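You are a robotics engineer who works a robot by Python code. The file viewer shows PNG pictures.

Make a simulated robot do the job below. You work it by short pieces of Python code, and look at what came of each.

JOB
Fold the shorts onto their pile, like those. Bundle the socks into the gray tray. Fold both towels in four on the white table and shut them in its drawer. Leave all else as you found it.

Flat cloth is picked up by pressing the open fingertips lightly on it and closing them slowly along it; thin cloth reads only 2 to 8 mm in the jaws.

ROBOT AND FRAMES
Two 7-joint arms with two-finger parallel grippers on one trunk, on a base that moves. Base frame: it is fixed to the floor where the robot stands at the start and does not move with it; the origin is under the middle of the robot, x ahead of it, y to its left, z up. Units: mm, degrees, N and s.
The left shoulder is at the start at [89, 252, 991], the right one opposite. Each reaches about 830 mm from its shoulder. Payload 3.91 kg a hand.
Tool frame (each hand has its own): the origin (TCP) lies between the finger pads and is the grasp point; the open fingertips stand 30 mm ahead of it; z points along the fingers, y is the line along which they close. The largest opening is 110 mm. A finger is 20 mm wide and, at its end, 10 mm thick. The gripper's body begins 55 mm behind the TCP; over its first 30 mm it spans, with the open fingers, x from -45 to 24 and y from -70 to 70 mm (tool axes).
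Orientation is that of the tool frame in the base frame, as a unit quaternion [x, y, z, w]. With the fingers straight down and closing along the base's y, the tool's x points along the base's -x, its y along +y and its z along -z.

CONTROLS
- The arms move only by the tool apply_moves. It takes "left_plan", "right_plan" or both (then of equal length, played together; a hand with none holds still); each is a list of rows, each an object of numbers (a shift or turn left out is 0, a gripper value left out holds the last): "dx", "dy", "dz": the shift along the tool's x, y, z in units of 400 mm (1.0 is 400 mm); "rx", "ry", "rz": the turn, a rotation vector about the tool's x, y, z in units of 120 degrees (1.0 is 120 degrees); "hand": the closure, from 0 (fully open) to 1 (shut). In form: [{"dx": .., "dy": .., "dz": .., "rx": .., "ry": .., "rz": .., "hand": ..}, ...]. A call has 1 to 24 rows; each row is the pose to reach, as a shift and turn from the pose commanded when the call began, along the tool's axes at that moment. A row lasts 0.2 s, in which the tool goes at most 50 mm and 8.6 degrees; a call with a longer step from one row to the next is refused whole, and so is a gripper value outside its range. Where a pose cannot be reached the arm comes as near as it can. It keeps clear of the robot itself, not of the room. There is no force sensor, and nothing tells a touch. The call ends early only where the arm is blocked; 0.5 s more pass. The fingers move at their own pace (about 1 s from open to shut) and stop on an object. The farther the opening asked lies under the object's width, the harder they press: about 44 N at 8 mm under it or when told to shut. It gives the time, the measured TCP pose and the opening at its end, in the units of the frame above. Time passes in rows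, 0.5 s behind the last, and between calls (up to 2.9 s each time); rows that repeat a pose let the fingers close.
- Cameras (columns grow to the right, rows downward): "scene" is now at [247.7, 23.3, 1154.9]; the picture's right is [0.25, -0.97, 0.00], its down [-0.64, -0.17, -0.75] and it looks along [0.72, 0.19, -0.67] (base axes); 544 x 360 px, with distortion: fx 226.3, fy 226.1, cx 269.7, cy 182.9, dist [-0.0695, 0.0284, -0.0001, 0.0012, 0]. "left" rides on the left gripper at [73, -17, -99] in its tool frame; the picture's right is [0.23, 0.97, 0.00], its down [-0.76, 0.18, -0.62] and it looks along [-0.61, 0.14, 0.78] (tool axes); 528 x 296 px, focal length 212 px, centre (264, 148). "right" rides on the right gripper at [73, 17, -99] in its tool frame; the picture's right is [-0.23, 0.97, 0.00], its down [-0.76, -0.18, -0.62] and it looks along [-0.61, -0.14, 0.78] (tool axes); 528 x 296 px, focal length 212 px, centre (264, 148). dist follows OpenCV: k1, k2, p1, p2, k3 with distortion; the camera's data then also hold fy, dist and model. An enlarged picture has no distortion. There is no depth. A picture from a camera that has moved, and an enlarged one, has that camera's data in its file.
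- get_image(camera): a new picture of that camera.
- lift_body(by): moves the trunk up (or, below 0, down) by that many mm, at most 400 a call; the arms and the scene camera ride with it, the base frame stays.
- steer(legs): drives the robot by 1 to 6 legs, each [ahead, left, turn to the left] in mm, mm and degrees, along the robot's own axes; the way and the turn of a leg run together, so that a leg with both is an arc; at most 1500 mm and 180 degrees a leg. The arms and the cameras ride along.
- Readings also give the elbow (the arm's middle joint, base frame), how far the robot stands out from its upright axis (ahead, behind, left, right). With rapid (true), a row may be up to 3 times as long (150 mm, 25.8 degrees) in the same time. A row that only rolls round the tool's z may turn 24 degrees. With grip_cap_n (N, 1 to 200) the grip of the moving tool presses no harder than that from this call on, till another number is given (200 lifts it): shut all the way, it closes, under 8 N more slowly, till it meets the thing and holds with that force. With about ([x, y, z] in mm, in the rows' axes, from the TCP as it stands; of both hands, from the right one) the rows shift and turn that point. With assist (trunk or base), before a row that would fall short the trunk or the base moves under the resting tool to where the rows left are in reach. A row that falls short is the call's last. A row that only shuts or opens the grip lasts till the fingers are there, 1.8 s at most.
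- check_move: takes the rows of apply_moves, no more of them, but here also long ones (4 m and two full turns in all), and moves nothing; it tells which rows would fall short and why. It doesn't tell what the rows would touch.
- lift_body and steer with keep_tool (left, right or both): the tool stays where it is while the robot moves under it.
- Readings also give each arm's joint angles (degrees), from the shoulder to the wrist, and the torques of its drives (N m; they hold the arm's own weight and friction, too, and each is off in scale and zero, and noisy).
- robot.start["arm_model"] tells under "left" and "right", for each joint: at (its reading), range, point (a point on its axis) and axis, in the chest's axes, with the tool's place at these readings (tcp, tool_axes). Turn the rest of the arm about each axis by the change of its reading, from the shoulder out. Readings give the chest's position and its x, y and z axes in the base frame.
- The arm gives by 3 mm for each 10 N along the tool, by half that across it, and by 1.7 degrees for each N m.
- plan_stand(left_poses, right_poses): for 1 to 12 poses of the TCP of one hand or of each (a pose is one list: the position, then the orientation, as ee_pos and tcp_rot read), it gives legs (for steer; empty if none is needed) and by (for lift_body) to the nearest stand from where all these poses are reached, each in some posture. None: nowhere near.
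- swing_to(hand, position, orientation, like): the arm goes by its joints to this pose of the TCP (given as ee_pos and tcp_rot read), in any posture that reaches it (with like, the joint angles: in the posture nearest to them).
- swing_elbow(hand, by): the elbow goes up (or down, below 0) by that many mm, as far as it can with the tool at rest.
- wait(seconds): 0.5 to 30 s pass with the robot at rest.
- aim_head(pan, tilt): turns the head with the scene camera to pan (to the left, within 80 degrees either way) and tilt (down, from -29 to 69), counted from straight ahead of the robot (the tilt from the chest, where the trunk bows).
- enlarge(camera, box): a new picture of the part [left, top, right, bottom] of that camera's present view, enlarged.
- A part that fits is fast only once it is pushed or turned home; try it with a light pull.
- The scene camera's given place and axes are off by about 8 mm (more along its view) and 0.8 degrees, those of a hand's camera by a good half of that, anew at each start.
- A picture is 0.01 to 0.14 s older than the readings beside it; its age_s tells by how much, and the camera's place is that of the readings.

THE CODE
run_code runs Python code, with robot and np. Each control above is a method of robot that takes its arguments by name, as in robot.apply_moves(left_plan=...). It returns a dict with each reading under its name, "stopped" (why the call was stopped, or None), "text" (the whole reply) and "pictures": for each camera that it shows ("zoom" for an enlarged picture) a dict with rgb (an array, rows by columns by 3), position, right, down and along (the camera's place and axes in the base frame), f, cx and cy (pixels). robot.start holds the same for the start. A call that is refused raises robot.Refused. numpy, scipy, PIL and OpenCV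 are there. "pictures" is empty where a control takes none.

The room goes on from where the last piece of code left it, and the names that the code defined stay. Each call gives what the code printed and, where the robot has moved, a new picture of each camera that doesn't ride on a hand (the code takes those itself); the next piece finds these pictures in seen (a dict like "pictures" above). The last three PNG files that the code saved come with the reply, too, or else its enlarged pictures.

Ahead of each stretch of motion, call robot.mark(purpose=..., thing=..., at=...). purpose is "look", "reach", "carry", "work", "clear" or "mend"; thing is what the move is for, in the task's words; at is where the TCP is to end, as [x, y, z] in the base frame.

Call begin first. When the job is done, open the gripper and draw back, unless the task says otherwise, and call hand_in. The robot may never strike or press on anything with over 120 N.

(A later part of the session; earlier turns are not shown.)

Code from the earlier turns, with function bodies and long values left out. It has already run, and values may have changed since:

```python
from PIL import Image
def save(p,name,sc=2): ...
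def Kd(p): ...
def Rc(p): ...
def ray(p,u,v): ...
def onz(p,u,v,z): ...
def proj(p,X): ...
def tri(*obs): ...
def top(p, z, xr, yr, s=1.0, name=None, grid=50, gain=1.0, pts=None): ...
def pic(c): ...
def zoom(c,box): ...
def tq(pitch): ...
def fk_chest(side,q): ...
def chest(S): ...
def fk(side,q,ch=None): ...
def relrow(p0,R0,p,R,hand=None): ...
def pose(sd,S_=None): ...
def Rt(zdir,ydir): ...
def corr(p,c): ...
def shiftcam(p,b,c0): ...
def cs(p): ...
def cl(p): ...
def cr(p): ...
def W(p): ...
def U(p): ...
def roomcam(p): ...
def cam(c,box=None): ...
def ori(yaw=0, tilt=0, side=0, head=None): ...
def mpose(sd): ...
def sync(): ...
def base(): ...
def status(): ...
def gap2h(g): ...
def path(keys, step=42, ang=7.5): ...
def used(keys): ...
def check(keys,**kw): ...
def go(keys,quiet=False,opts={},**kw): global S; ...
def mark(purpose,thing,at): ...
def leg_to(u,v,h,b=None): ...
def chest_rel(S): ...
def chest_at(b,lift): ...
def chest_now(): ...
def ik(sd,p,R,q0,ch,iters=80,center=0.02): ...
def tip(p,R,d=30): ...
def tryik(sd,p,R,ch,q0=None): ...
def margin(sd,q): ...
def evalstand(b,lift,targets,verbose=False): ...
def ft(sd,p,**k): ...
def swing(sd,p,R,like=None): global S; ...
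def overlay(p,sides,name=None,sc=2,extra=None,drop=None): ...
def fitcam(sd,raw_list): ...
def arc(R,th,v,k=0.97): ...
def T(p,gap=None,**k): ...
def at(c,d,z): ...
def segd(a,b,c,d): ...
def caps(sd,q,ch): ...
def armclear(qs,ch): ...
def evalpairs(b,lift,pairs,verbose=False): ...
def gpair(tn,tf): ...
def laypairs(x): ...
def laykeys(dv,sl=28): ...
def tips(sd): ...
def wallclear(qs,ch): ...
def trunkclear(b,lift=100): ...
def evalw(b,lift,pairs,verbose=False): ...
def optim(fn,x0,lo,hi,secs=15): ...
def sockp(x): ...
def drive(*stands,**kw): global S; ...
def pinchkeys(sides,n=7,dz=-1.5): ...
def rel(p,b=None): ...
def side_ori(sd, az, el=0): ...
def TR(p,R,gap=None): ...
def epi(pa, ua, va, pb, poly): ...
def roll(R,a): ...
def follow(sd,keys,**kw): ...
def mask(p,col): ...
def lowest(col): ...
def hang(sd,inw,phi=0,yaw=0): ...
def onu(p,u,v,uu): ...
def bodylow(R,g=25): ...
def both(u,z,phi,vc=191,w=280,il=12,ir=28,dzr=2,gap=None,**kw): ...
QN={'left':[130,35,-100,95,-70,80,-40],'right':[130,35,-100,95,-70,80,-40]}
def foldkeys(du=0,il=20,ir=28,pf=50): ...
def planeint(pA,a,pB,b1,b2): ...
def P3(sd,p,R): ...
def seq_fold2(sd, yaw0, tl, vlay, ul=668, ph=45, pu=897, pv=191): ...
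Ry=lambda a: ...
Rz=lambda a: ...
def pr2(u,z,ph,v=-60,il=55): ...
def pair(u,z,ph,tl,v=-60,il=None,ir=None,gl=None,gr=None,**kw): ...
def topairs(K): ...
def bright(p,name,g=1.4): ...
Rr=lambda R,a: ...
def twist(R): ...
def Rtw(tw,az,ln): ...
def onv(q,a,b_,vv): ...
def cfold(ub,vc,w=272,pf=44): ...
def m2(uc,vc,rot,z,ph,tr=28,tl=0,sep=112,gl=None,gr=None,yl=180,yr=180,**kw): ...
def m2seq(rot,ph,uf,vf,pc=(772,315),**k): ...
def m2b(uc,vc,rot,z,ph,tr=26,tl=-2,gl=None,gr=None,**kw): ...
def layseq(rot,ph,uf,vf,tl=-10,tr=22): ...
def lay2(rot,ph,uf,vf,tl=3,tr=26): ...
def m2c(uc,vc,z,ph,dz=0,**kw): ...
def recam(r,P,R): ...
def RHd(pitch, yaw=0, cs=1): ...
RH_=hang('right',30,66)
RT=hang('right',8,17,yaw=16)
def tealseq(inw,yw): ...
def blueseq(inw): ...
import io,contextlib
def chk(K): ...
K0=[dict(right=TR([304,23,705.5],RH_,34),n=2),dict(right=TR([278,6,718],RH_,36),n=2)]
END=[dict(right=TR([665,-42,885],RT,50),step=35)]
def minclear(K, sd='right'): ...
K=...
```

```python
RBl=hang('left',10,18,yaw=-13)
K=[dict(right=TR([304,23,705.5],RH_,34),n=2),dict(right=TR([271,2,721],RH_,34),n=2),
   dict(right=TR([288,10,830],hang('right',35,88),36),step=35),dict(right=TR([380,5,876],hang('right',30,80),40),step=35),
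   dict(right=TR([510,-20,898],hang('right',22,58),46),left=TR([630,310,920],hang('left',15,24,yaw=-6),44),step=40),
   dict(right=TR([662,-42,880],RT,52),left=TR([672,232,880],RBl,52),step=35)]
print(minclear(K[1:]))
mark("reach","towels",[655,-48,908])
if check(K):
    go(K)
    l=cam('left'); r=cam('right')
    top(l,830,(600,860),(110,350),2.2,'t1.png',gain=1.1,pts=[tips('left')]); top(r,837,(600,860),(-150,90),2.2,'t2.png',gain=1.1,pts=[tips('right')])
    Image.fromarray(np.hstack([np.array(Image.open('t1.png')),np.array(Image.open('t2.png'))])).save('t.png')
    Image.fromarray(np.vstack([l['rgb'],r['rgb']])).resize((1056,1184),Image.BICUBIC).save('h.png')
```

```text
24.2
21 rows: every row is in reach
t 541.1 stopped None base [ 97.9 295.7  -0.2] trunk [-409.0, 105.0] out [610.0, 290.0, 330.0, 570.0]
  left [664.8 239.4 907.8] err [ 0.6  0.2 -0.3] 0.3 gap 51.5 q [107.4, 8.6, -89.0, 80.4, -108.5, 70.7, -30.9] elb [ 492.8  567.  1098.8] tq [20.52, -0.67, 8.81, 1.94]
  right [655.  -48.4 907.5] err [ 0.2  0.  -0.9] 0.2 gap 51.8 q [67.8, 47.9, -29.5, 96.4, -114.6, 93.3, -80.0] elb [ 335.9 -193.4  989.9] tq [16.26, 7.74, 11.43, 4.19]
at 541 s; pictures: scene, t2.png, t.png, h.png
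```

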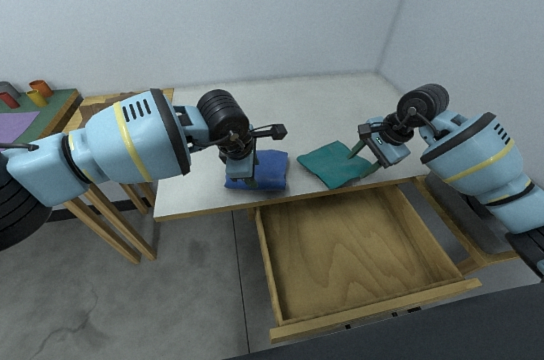

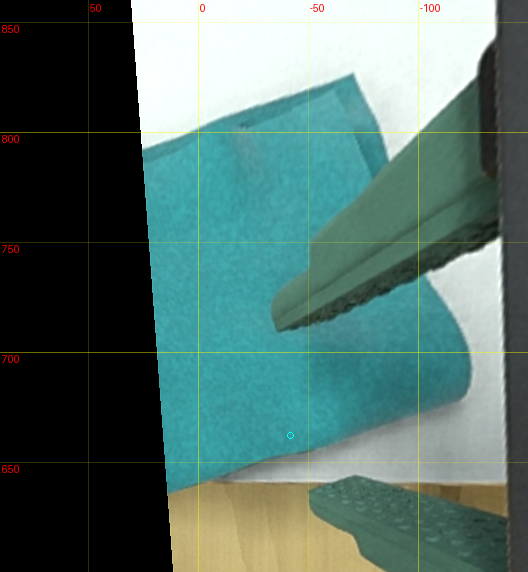

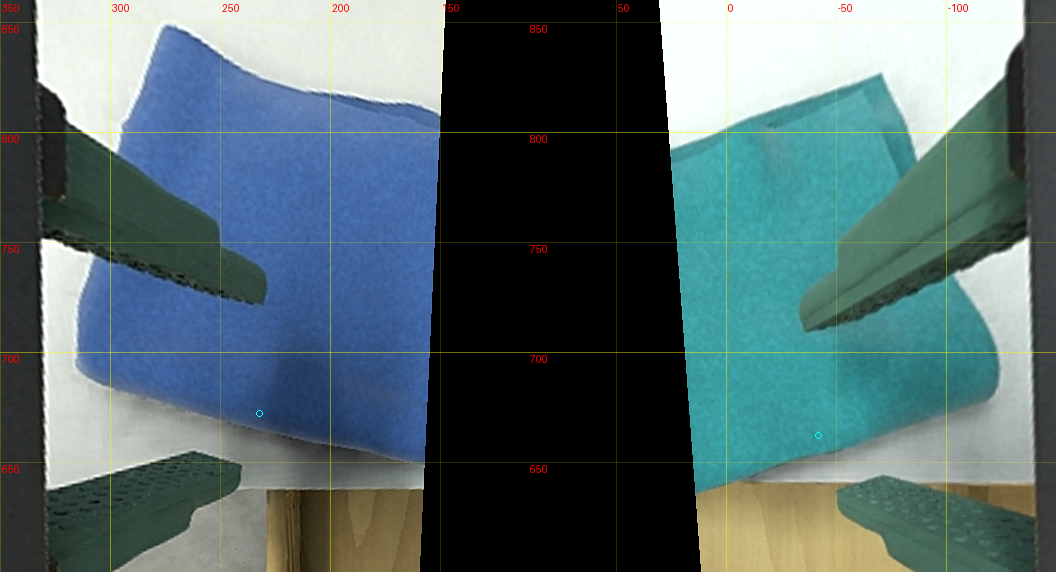

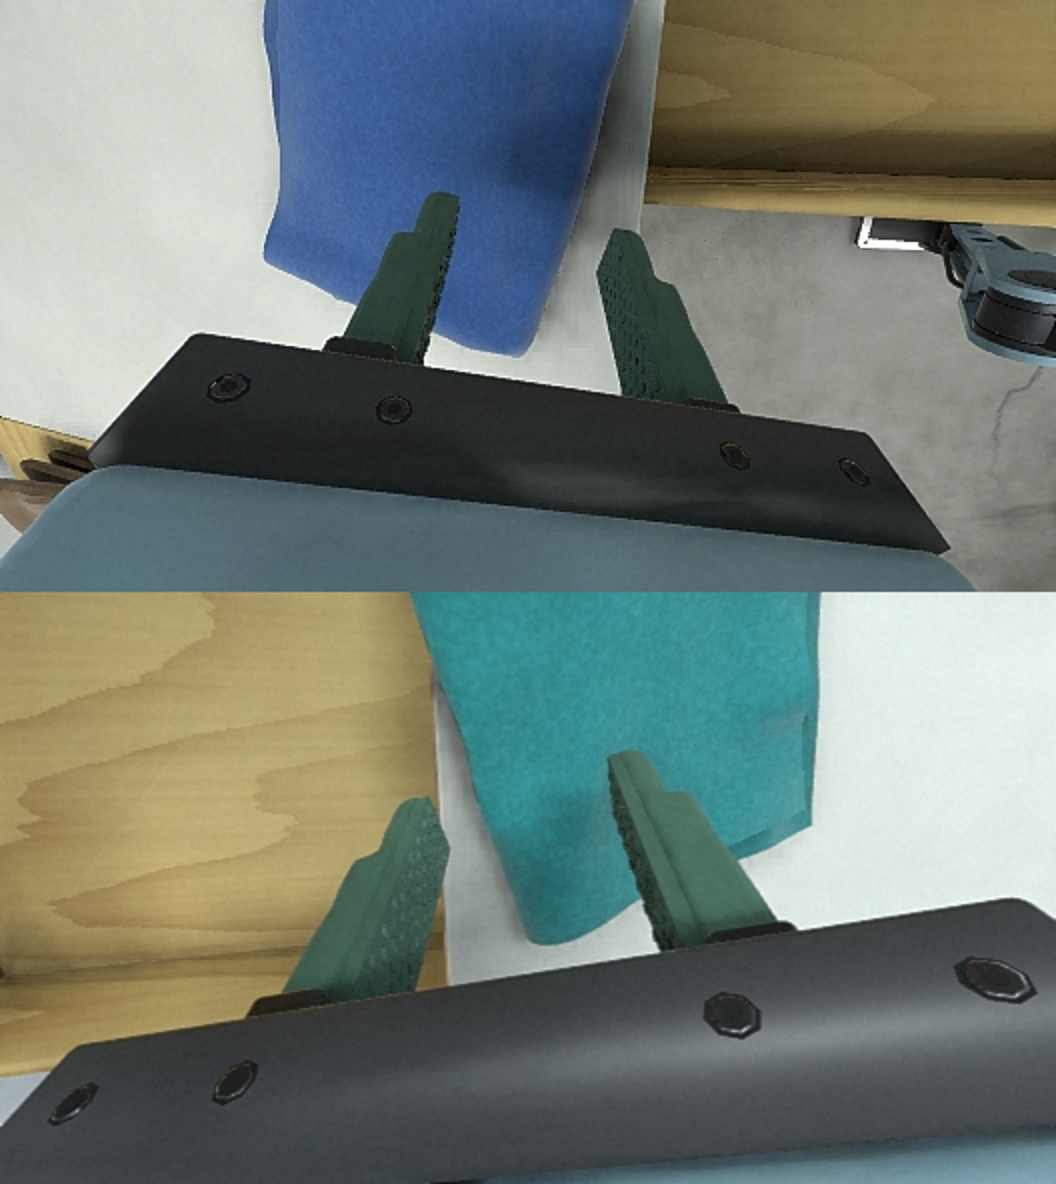

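```python
K=[dict(left=TR([682,229,852],RBl,52),right=TR([671,-41,857],RT,52),n=2),dict(left=TR([683.5,228,831.5],RBl,52),right=TR([672,-40,838],RT,52),n=2)]
mark("reach","towels",[665,-46,866])
go(K)
go([dict(left=TR([678,229,825.5],RBl,0),right=TR([667,-41,832],RT,0),n=7),dict(left=TR([678,229,826],RBl,0),right=TR([667,-41,833],RT,0),n=1)])
l=cam('left'); r=cam('right')
Image.fromarray(np.vstack([l['rgb'],r['rgb']])).resize((1056,1184),Image.BICUBIC).save('h.png')
p=cam('scene',[205,120,395,220]); bright(p,'s.png',1.4)
```

```text
t 543.0 stopped None base [ 97.9 295.7  -0.2] trunk [-409.0, 105.0] out [620.0, 290.0, 320.0, 560.0]
  left [676.7 234.9 859. ] err [ 0.9 -0.2 -0.6] 0.2 gap 51.5 q [103.2, 6.2, -91.0, 73.8, -110.9, 66.1, -33.8] elb [ 489.3  553.5 1072.9] tq [20.55, -1.92, 8.28, 1.63]
  right [664.7 -46.3 865.9] err [-0.1  0.2 -0.5] 0.2 gap 51.8 q [65.6, 46.0, -31.6, 92.2, -117.2, 88.2, -82.5] elb [ 334.9 -185.3  976.9] tq [17.4, 7.48, 11.88, 4.83]
t 544.9 stopped None base [ 97.9 295.7  -0.2] trunk [-409.0, 105.0] out [620.0, 290.0, 320.0, 560.0]
  left [671.5 235.7 857.3] err [ 1.3 -0.4  3.2] 0.4 gap 8.5 q [103.0, 6.8, -91.3, 75.4, -111.9, 65.8, -32.2] elb [ 488.5  556.5 1072.2] tq [16.79, -0.77, 5.4, 2.24]
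  right [660.4 -47.  864.7] err [0.6 0.4 3.3] 0.5 gap 8.8 q [64.5, 46.8, -31.3, 93.5, -117.2, 87.4, -82.3] elb [ 329.4 -188.5  976. ] tq [13.25, 8.21, 7.46, 3.13]
at 545 s; pictures: scene, h.png, s.png
```

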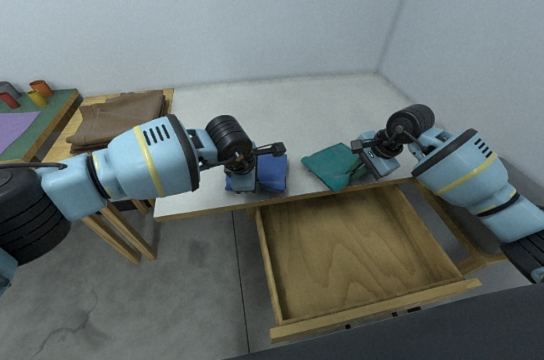

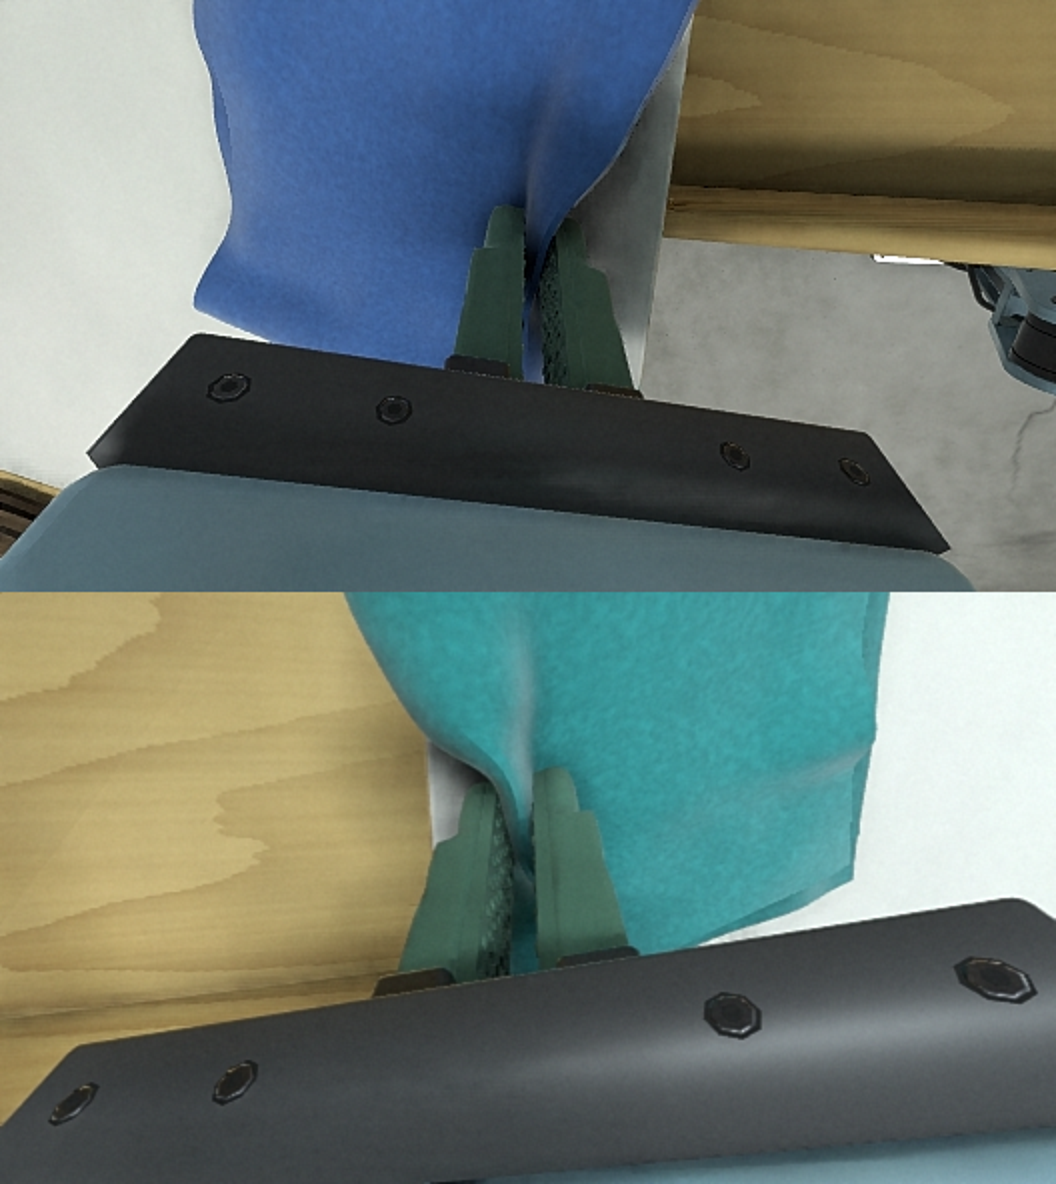

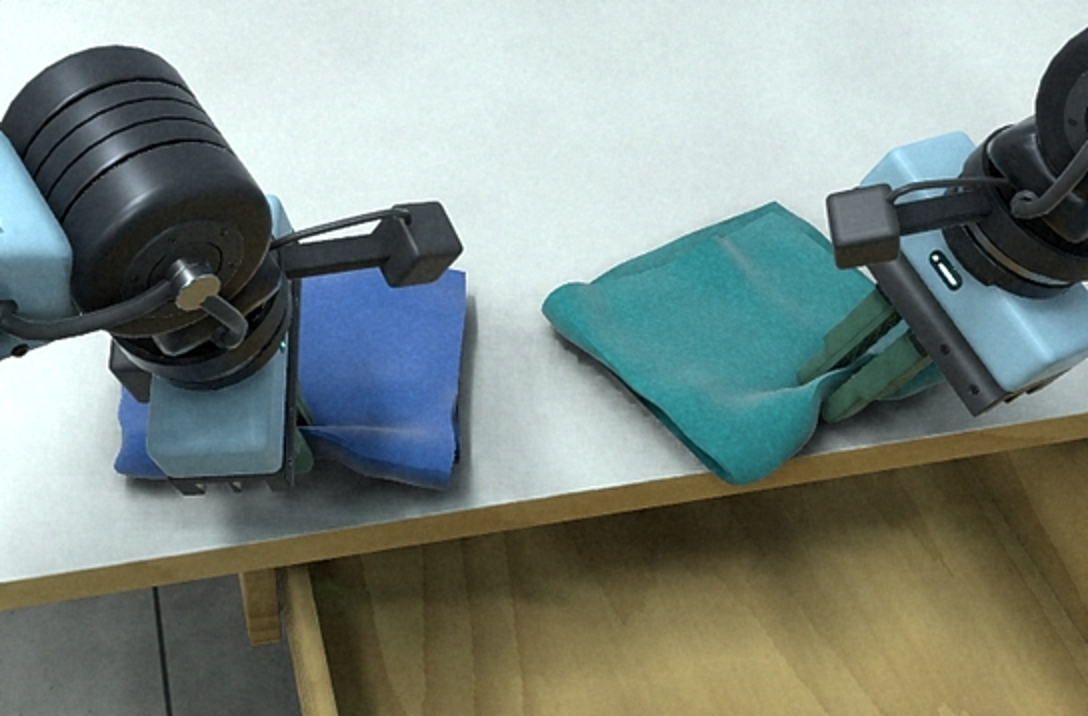

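```python
KT=[dict(right=TR([662,-50,843],hang('right',8,20,yaw=12)),n=2),dict(right=TR([640,-82,846],hang('right',7,26,yaw=4)),step=16),
    dict(right=TR([590,-88,836],hang('right',6,32)),step=18),dict(right=TR([545,-88,803],hang('right',6,32)),step=18),
    dict(right=TR([508,-87,768],hang('right',6,27)),step=18),dict(right=TR([494,-86,732],hang('right',6,22)),step=14)]
print(minclear(KT))
mark("carry","teal towel",[483,-89,760])
if check(KT):
    go(KT[:4])
    p=cam('scene',[260,130,440,249]); bright(p,'s.png',1.5)
    r=cam('right'); bright(r,'h.png',1.2)
```

```text
38.3
19 rows: every row is in reach
t 547.9 stopped None base [ 97.9 295.7  -0.2] trunk [-409.0, 105.0] out [620.0, 290.0, 320.0, 640.0]
  left [671.8 235.7 857.5] err [ 1.6 -0.4  3.4] 0.3 gap 8.5 q [103.0, 6.8, -91.2, 75.5, -111.9, 65.9, -32.2] elb [ 488.5  556.5 1072.2] tq [16.46, -1.47, 5.62, 1.55]
  right [528.6 -91.  828.6] err [-0.5  0.1  0.3] 0.5 gap 8.5 q [14.1, 70.0, -7.9, 125.4, -132.9, 56.6, -51.5] elb [ 165.7 -267.  1025. ] tq [9.27, 11.83, 11.45, 3.54]
at 548 s; pictures: scene, s.png, h.png
```

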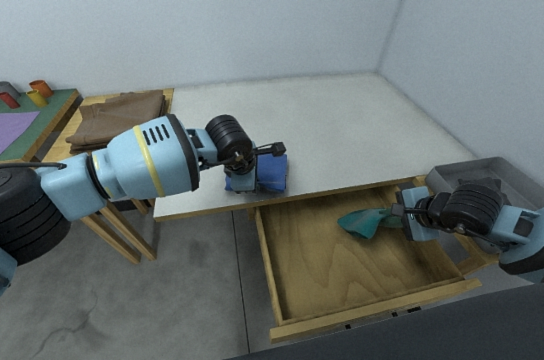

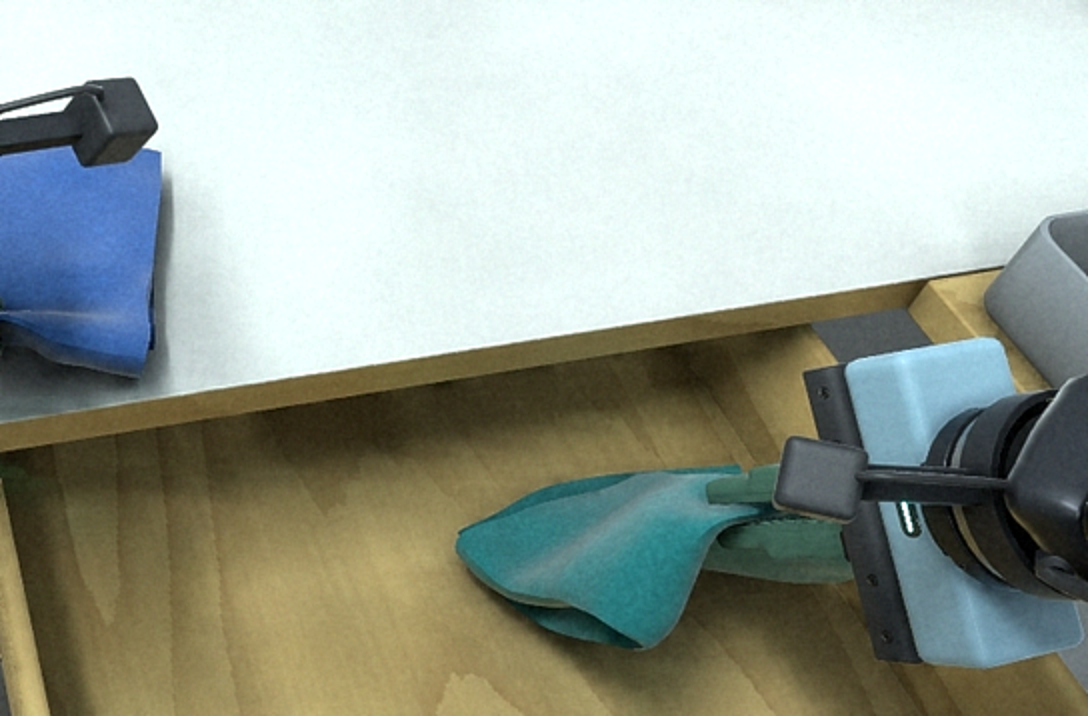

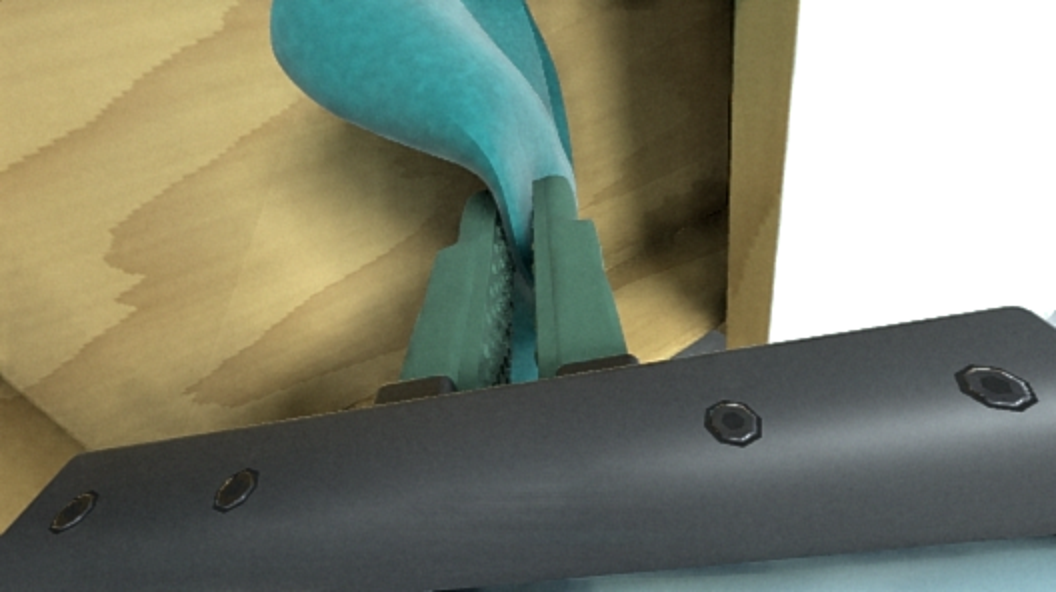

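```python
KT=[dict(right=TR([510,-88,786],hang('right',6,27)),step=14),dict(right=TR([480,-88,758],hang('right',6,20)),step=14),dict(right=TR([466,-88,728],hang('right',6,15)),step=12)]
print(minclear(KT))
mark("carry","teal towel",[458,-91,757])
if check(KT):
    go(KT)
    p=cam('scene',[280,170,460,289]); bright(p,'s.png',1.6)
    r=cam('right'); bright(r,'h.png',1.2)
    top(p,706,(400,680),(-220,80),3,'t.png',gain=1.6)
```

```text
22.9
9 rows: every row is in reach
t 550.6 stopped None base [ 97.9 295.7  -0.2] trunk [-409.0, 105.0] out [620.0, 290.0, 320.0, 640.0]
  left [671.7 235.6 857.6] err [ 1.4 -0.5  3.5] 0.3 gap 8.5 q [103.0, 6.8, -91.2, 75.5, -111.9, 65.9, -32.1] elb [ 488.5  556.5 1072.2] tq [16.48, -1.55, 5.29, 1.67]
  right [458.4 -90.6 757. ] err [0.1 0.5 0.2] 0.3 gap 8.2 q [10.2, 69.8, -13.6, 123.2, -128.2, 61.8, -52.9] elb [ 155.9 -265.9 1022.1] tq [7.04, 11.99, 10.17, 4.89]
at 551 s; pictures: scene, s.png, h.png, t.png
```

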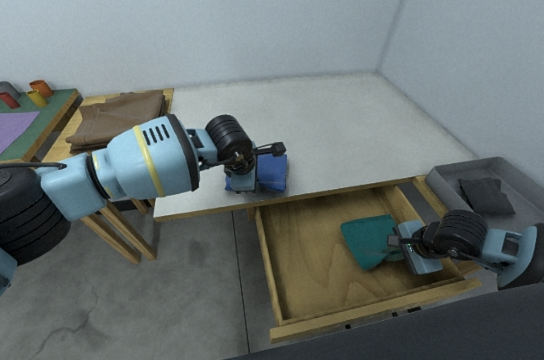

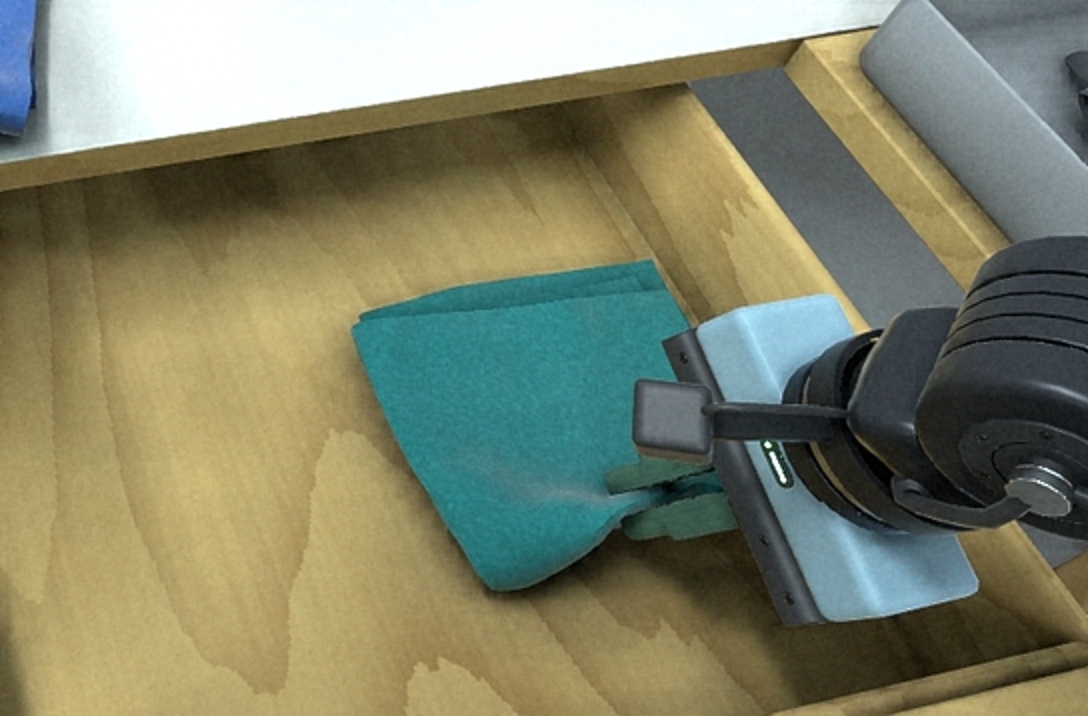

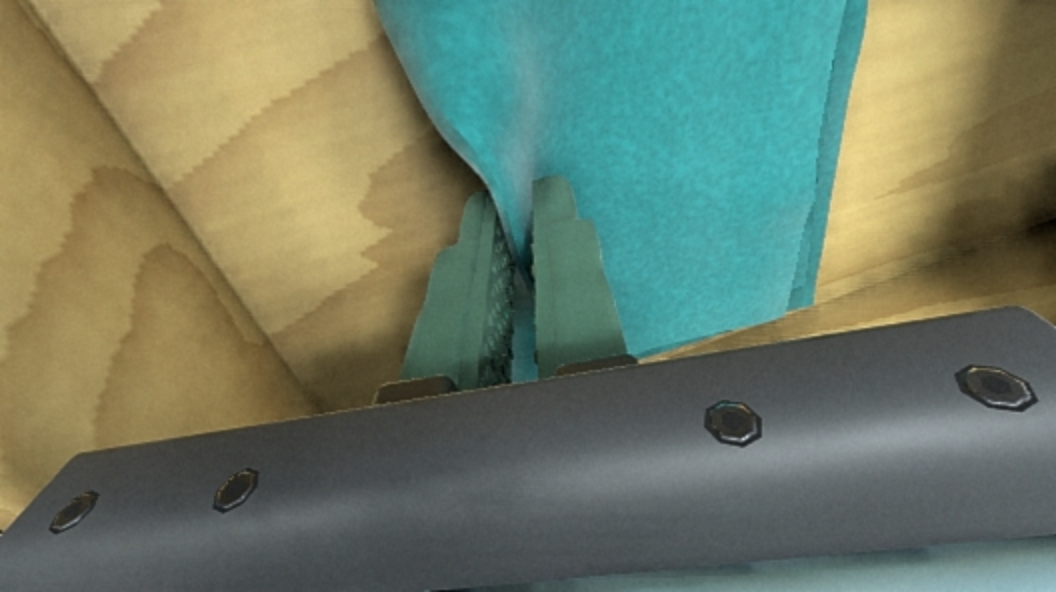

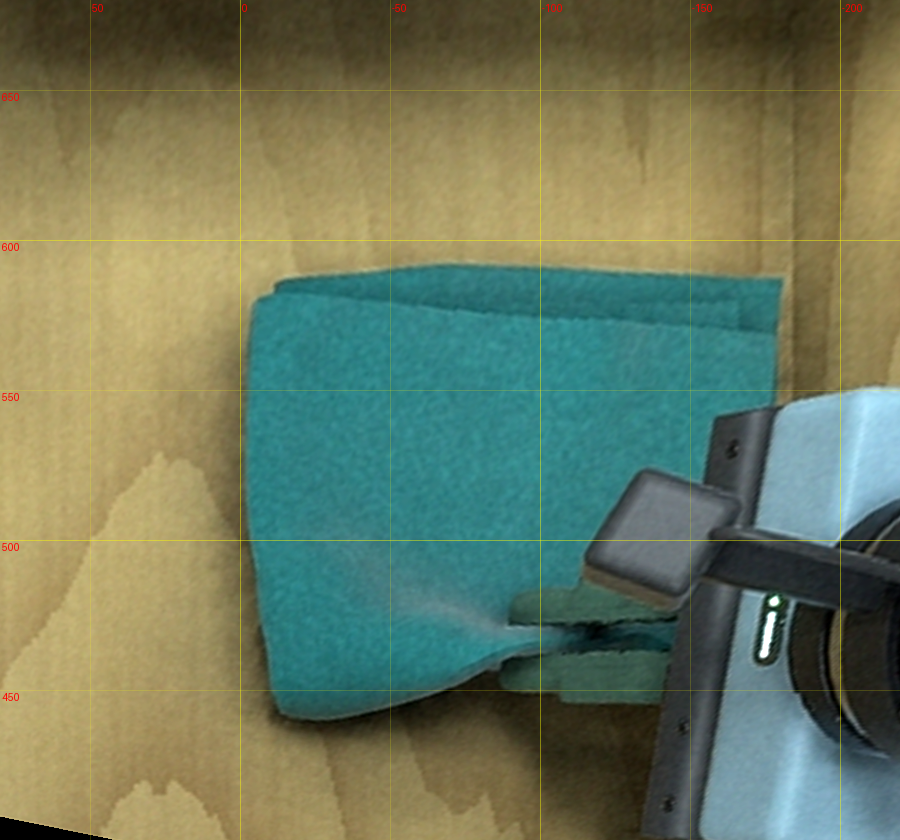

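```python
K=[dict(right=TR([465,-88,721],hang('right',6,14),26),left=TR([677,224,836],RBl),n=3),
   dict(right=TR([464,-86,765],hang('right',8,15),28),left=TR([676,185,838],hang('left',10,19,yaw=-9)),n=3),
   dict(right=TR([480,-50,885],hang('right',22,45),34),left=TR([668,112,839],hang('left',10,21,yaw=-2)),n=6)]
print(minclear(K))
KB=[dict(left=TR([638,108,841],hang('left',10,26)),step=16),dict(left=TR([590,113,831],hang('left',10,32)),step=18),dict(left=TR([545,118,797],hang('left',10,32)),step=18),
    dict(left=TR([510,120,780],hang('left',10,27)),step=14),dict(left=TR([480,120,752],hang('left',10,20)),step=14),dict(left=TR([466,120,722],hang('left',10,15)),step=12)]
QN['left']=np.array([103,7,-91,75,-112,66,-32.]); QN['right']=np.array([10,70,-14,123,-128,62,-53.])
print(evalw(base(),160,topairs([dict(right=K[-1]['right'],left=k['left']) for k in KB]),True), minclear(KB,'left'))
check(K+KB)
```

```text
22.9
trunk 344.52142559882896
   left [625.  113.2 867.6] err 0.0 0.0 q [ 105.  -14. -100.   66. -121.   67.   -3.] elb [ 468.  440. 1094.] m 9
   right [460.3 -61.2 904.7] err 0.0 0.0 q [ -22.   56.   33.  139. -114.   47.  -75.] elb [  48. -242. 1013.] m 5
   clear 152 wall 170
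   left [574.3 118.2 856.1] err 0.0 0.0 q [ 107.  -12. -106.   81. -130.   70.   13.] elb [ 471.  449. 1097.] m 11
   right [460.3 -61.2 904.7] err 0.0 0.0 q [ -18.   53.   32.  139. -114.   51.  -77.] elb [  45. -230.  992.] m 5
   clear 122 wall 182
   left [529.3 123.2 822.1] err 0.0 0.0 q [ 103.  -12. -109.   87. -136.   73.   21.] elb [ 467.  447. 1077.] m 11
   right [460.3 -61.2 904.7] err 0.0 0.0 q [ -16.   51.   31.  139. -114.   53.  -79.] elb [  45. -224.  981.] m 5
   clear 109 wall 188
   left [496.6 125.2 806.3] err 0.0 0.0 q [ 101.  -12. -109.   89. -134.   74.   22.] elb [ 464.  449. 1063.] m 11
   right [460.3 -61.2 904.7] err 0.0 0.0 q [ -15.   50.   31.  139. -114.   55.  -79.] elb [  45. -220.  975.] m 5
   clear 103 wall 192
   left [469.9 125.2 779.8] err 0.0 0.0 q [  96.  -12. -108.   88. -131.   73.   20.] elb [ 456.  451. 1039.] m 11
   right [460.3 -61.2 904.7] err 0.0 0.0 q [ -14.   49.   31.  139. -114.   55.  -80.] elb [  45. -217.  972.] m 5
   clear 112 wall 195
   left [458.4 125.2 750.5] err 0.0 0.0 q [  91.  -11. -107.   85. -130.   70.   16.] elb [ 447.  453. 1014.] m 12
   right [460.3 -61.2 904.7] err 0.0 0.0 q [ -14.   49.   31.  139. -114.   56.  -80.] elb [  45. -216.  970.] m 5
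   clear 129 wall 196
4.689286358870549 22.1
31 rows: every row is in reach
at 551 s; pictures: scene
```

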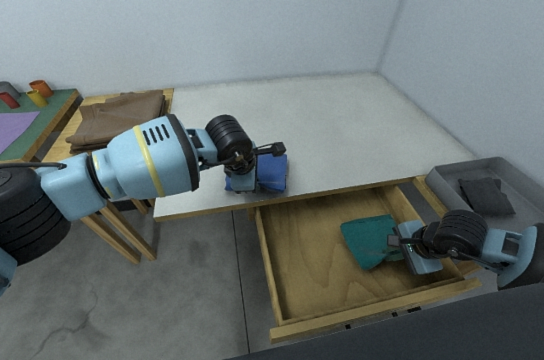

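```python
mark("carry","blue towel",[625,113,868])
go(K+KB[:1])
p=cam('scene',[240,120,460,289]); bright(p,'s.png',1.5)
l=cam('left'); bright(l,'h.png',1.1)
top(p,828,(560,860),(-20,300),3,'t.png',gain=1.4)
```

```text
t 554.0 stopped None base [ 97.9 295.7  -0.2] trunk [-409.0, 105.0] out [560.0, 290.0, 320.0, 620.0]
  left [626.2 113.3 868. ] err [1.1 0.1 0.4] 0.3 gap 7.8 q [104.0, -12.8, -95.8, 67.9, -125.0, 69.9, -4.1] elb [ 472.6  444.6 1078.9] tq [19.03, -3.11, 7.82, 1.25]
  right [460.2 -61.1 904.6] err [-0.2  0.1 -0.1] 0.4 gap 34.8 q [-24.6, 57.3, 35.7, 140.5, -114.4, 45.0, -74.1] elb [  48.3 -244.6 1022.9] tq [3.01, 8.12, 10.4, 3.91]
at 555 s; pictures: scene, s.png, h.png, t.png
```

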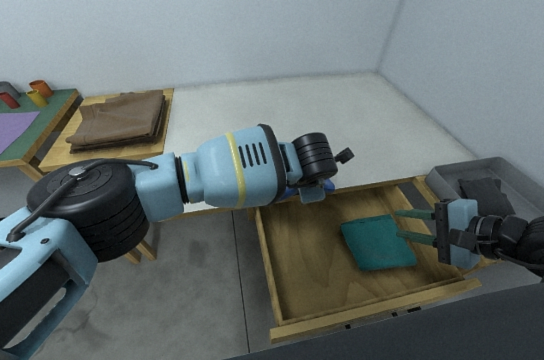

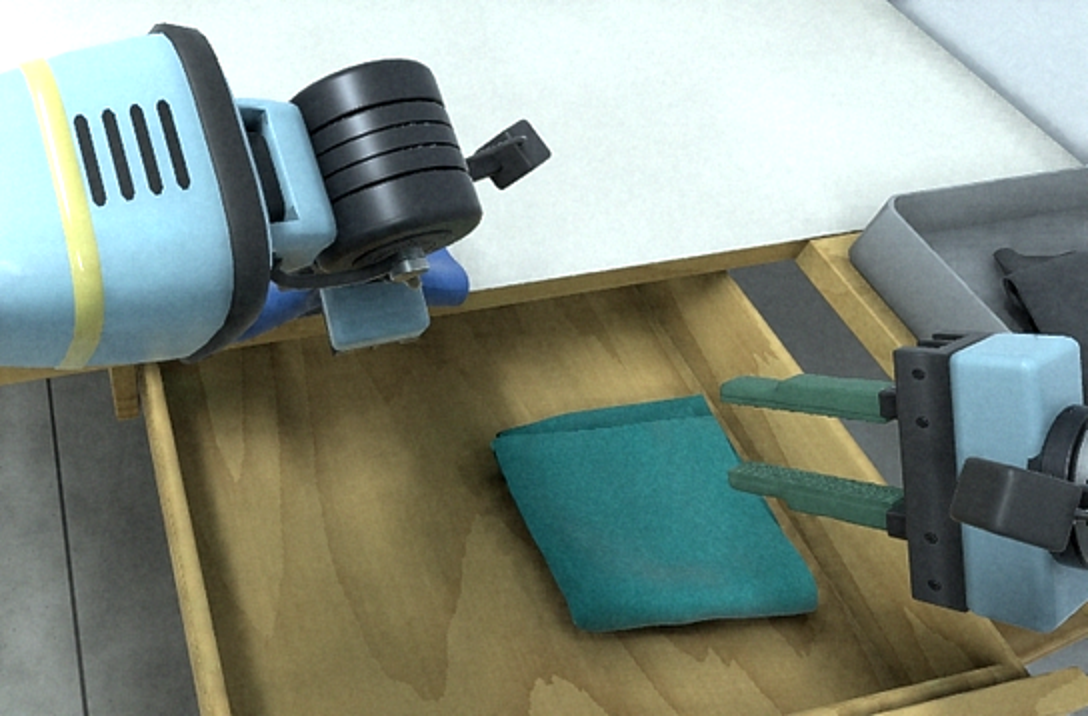

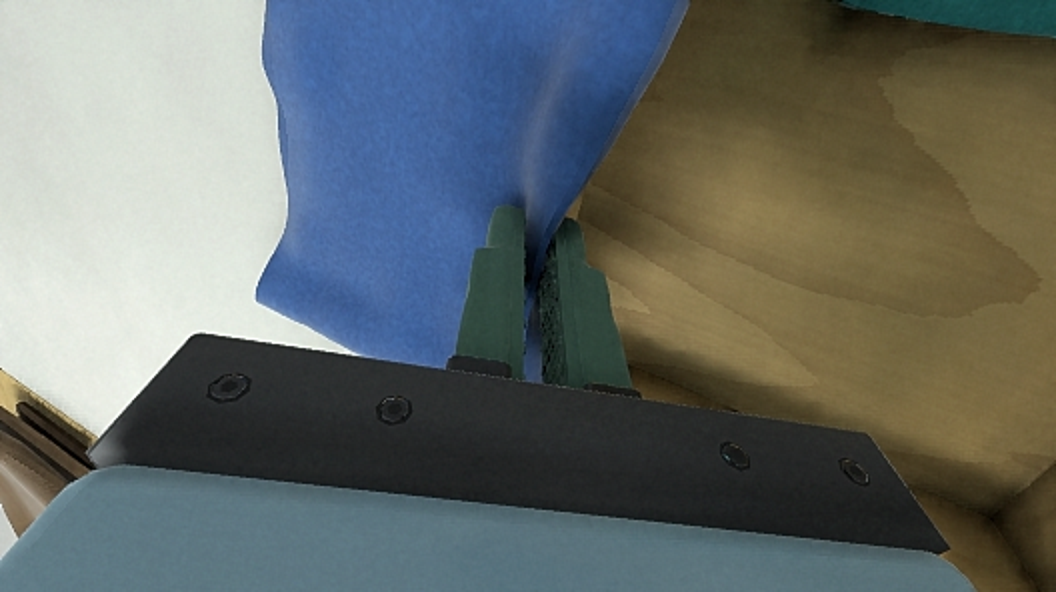

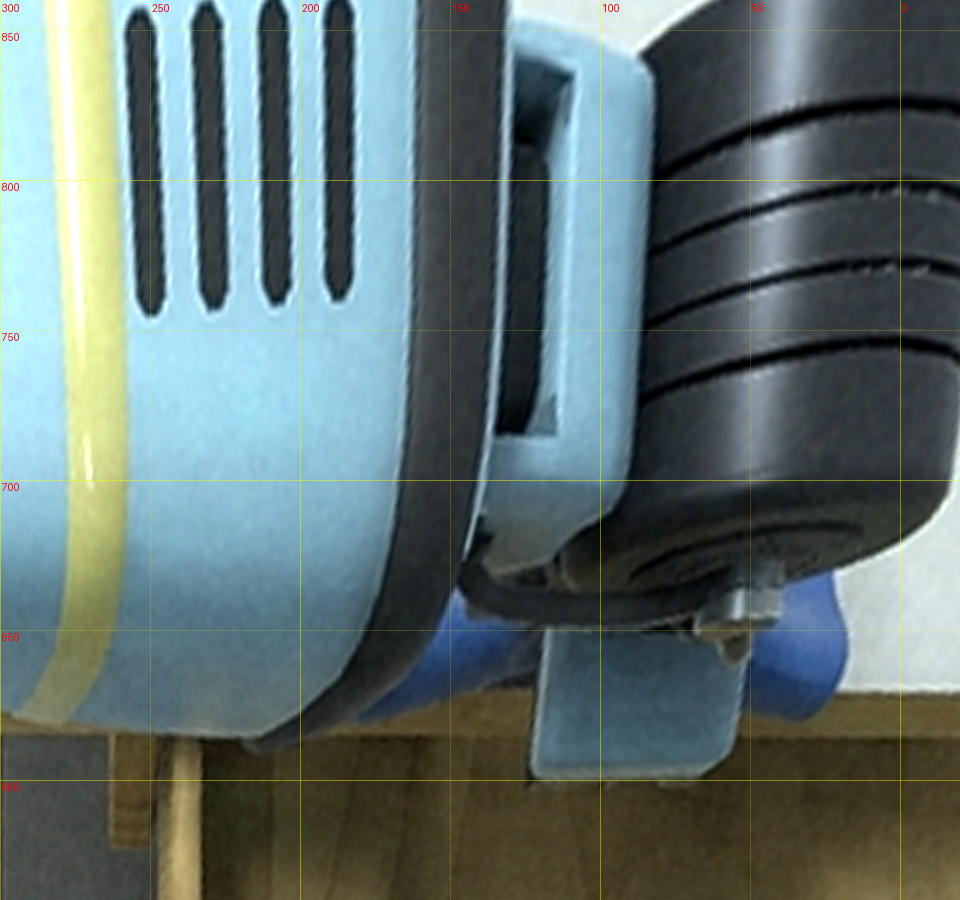

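```python
mark("carry","blue towel",[458,125,750])
go(KB[1:])
p=cam('scene',[240,170,440,302]); bright(p,'s.png',1.6)
l=cam('left'); bright(l,'h.png',1.3)
top(l,706,(400,680),(-20,260),3,'t.png',gain=1.4)
```

```text
t 558.4 stopped None base [ 97.9 295.7  -0.2] trunk [-409.0, 105.0] out [420.0, 290.0, 320.0, 620.0]
  left [459.1 125.5 750.5] err [ 0.8  0.3 -0. ] 0.3 gap 7.5 q [90.2, -10.8, -105.2, 85.9, -132.5, 73.2, 15.6] elb [ 448.9  456.7 1000.9] tq [14.49, -5.42, 7.83, 3.15]
  right [460.1 -61.2 904.6] err [-0.3  0.  -0.1] 0.5 gap 34.8 q [-24.6, 57.3, 35.7, 140.5, -114.4, 45.0, -74.0] elb [  48.3 -244.6 1022.9] tq [3.2, 7.73, 10.51, 4.22]
at 558 s; pictures: scene, s.png, h.png, t.png
```

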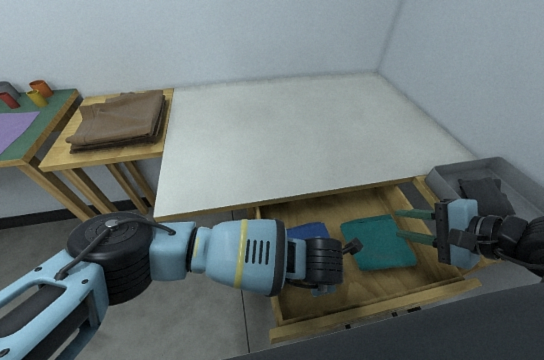

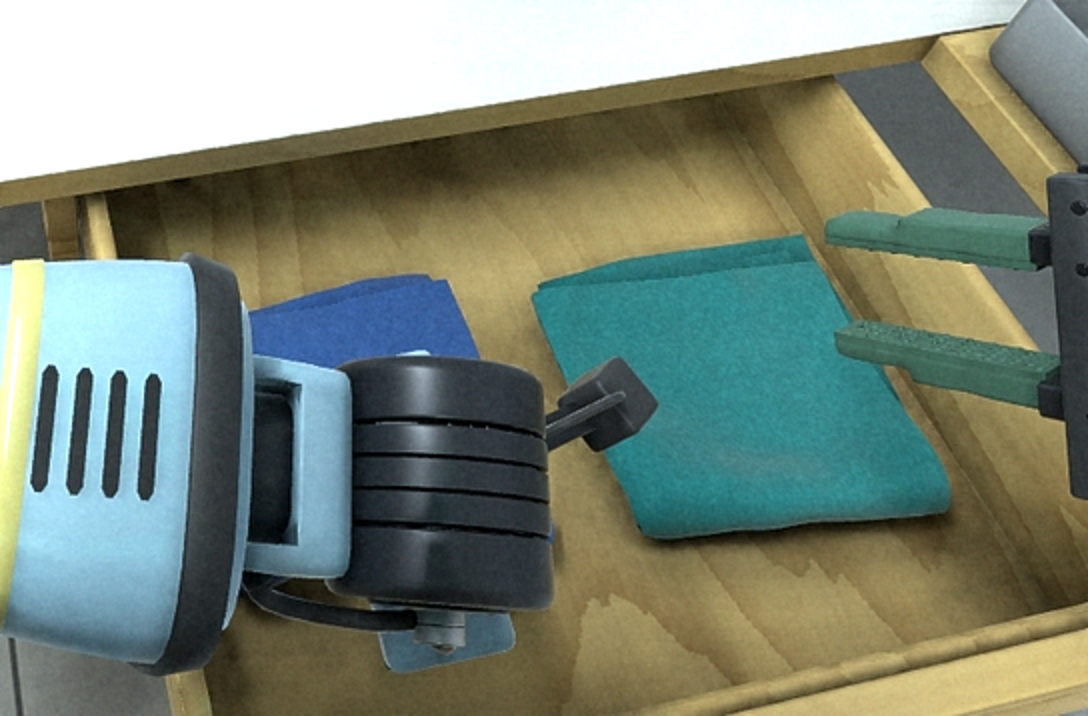

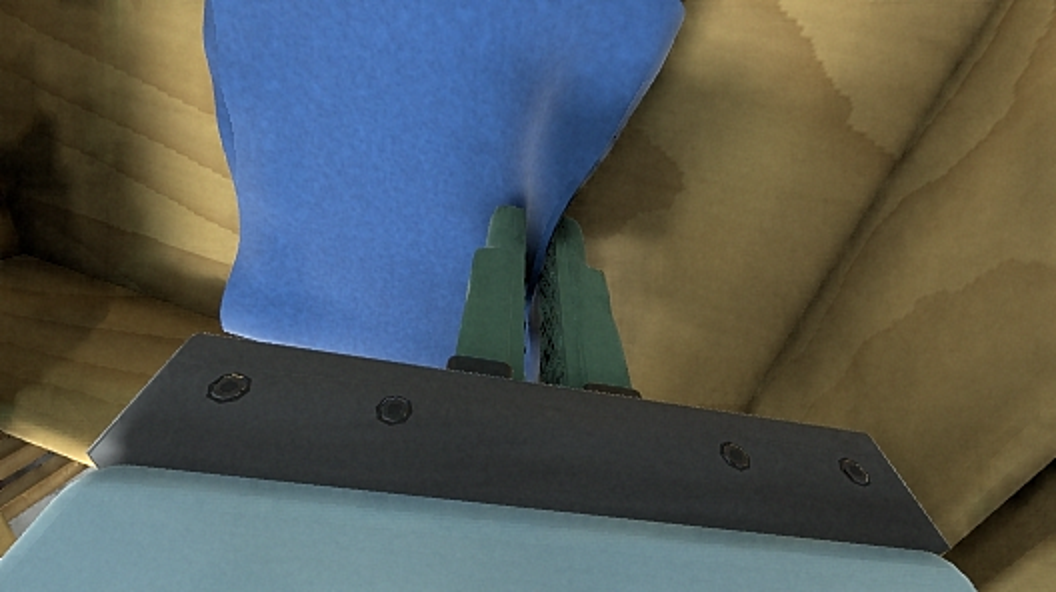

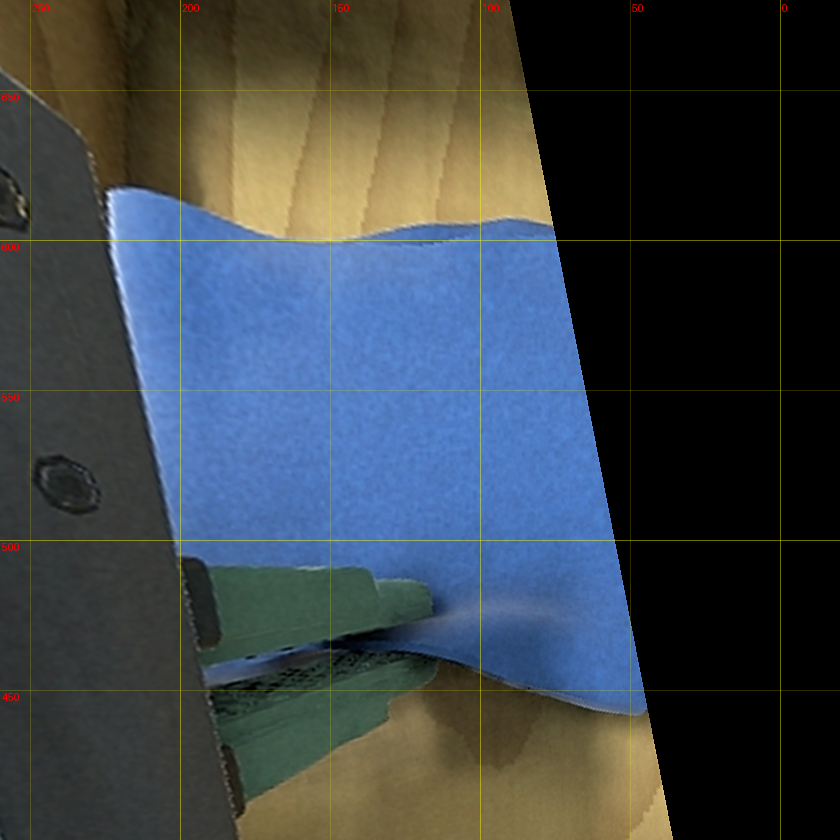

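```python
K=[dict(left=TR([465,120,715],hang('left',10,14),26),n=3),dict(left=TR([464,121,762],hang('left',10,15),28),n=3),
   dict(left=TR([490,170,880],hang('left',16,20),34),step=35),dict(left=TR([540,430,960],hang('left',22,25),44),step=45)]
print(minclear(K,'left'))
mark("clear","blue towel",[528,441,985])
if check(K):
    go(K)
    p=cam('scene',[250,180,450,312]); bright(p,'s.png',1.6)
    top(p,708,(380,680),(-220,260),2.2,'t.png',gain=1.7)
```

```text
20.1
17 rows: every row is in reach
t 562.6 stopped None base [ 97.9 295.7  -0.2] trunk [-409.0, 105.0] out [470.0, 290.0, 580.0, 620.0]
  left [529.3 440.8 984.9] err [ 1.  -0.5 -0.3] 0.4 gap 43.8 q [110.1, 56.5, -84.0, 136.4, -111.6, 67.1, -11.7] elb [ 372.2  808.7 1129. ] tq [13.87, -0.39, 7.58, 0.51]
  right [460.1 -61.1 904.6] err [-0.3  0.1 -0.1] 0.5 gap 34.8 q [-24.6, 57.3, 35.8, 140.5, -114.3, 45.1, -74.0] elb [  48.3 -244.6 1022.9] tq [3.4, 8.14, 9.83, 4.58]
at 563 s; pictures: scene, s.png, t.png
```

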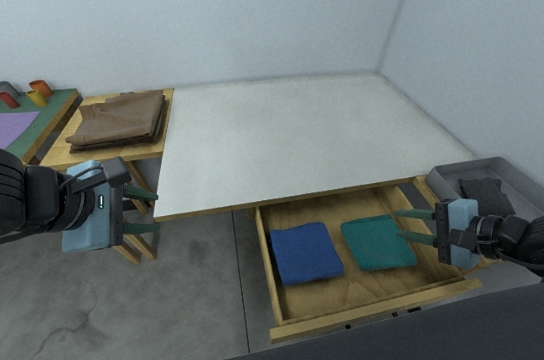

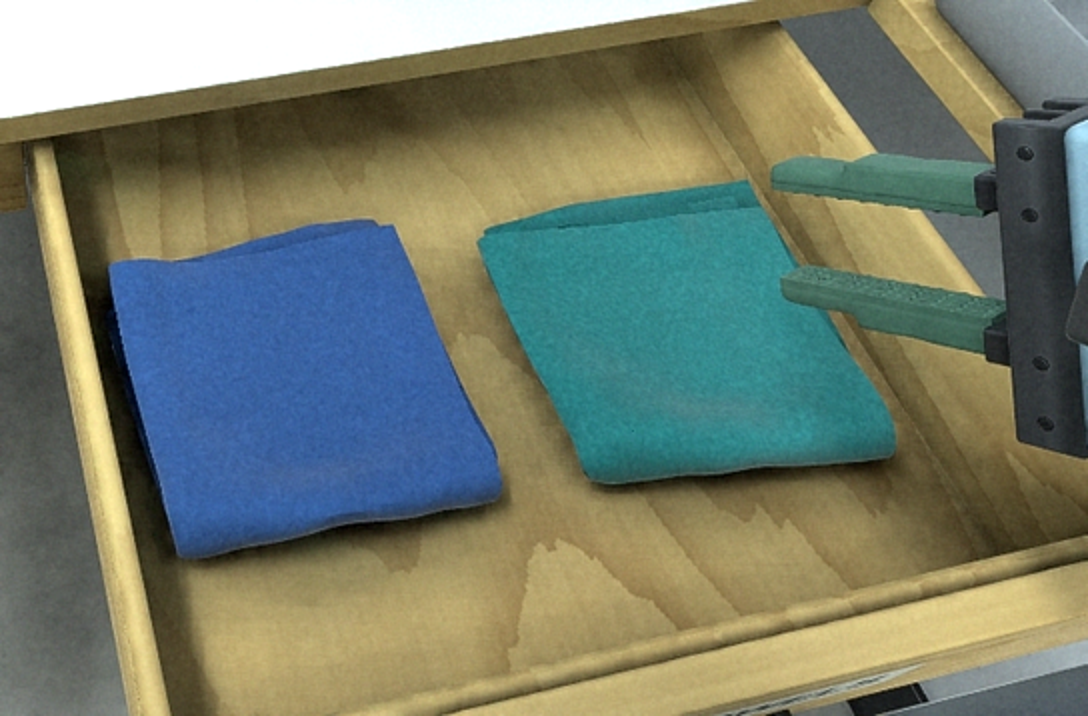

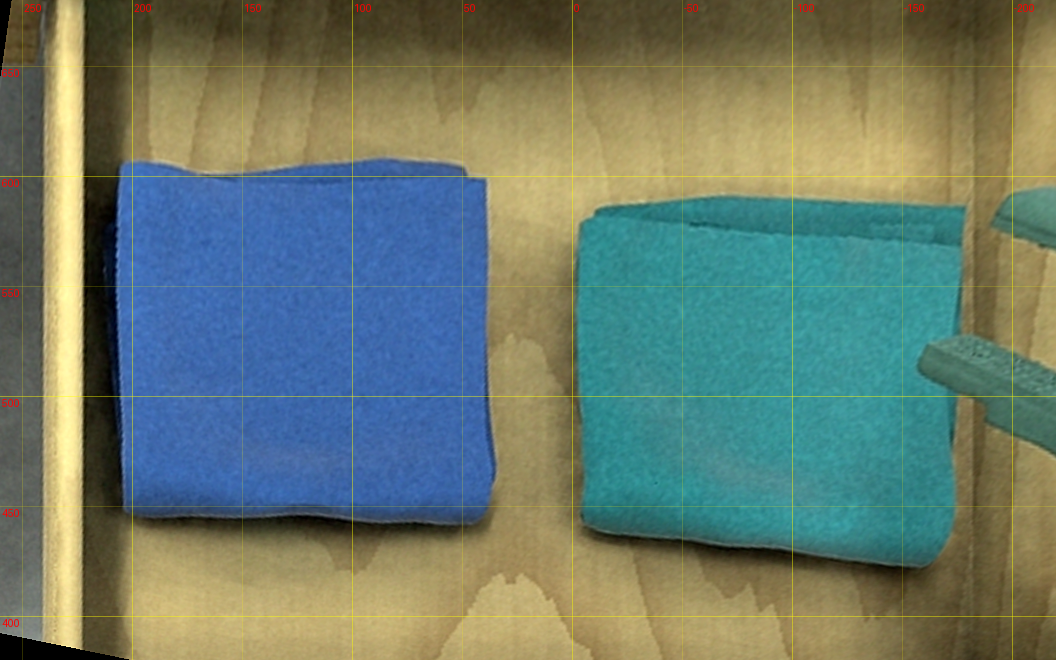

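```python
K=[dict(right=TR([440,-20,890],hang('right',26,66),36),step=35),dict(right=TR([380,5,876],hang('right',30,80),36),step=35),
   dict(right=TR([288,10,830],hang('right',35,88),36),step=35),dict(right=TR([271,2,721],RH_,36),step=32)]
K2=[dict(right=TR([304,23,705.5],RH_,34),n=3)]
print(minclear(K))
mark("reach","drawer",[280,8,716])
if check(K+K2+[dict(right=TR([616,22,708],RH_,0))]):
    go(K)
    r=cam('right'); bright(r,'h.png',1.4)
    Xs=np.array([[292,v_,710.5] for v_ in (-30,20,70)]); print(proj(r,Xs)*2)
```

```text
24.6
23 rows: every row is in reach
t 565.8 stopped None base [ 97.9 295.7  -0.2] trunk [-409.0, 105.0] out [470.0, 290.0, 580.0, 620.0]
  left [529.  440.5 985. ] err [ 0.8 -0.7 -0.2] 0.4 gap 43.8 q [110.4, 56.5, -84.4, 136.5, -111.6, 66.9, -11.5] elb [ 372.4  808.8 1130. ] tq [13.49, 0.2, 7.59, 0.71]
  right [247.2 -13.4 731. ] err [-0.1 -0.4 -0.6] 0.3 gap 35.8 q [-44.3, 60.9, -15.0, 116.8, -134.7, -38.7, -102.1] elb [  11.6 -242.1 1061.9] tq [-3.65, 4.07, 4.19, 5.19]
[[543.9 299.2]
 [515.  160.6]
 [483.4   9.5]]
at 566 s; pictures: scene, h.png
```

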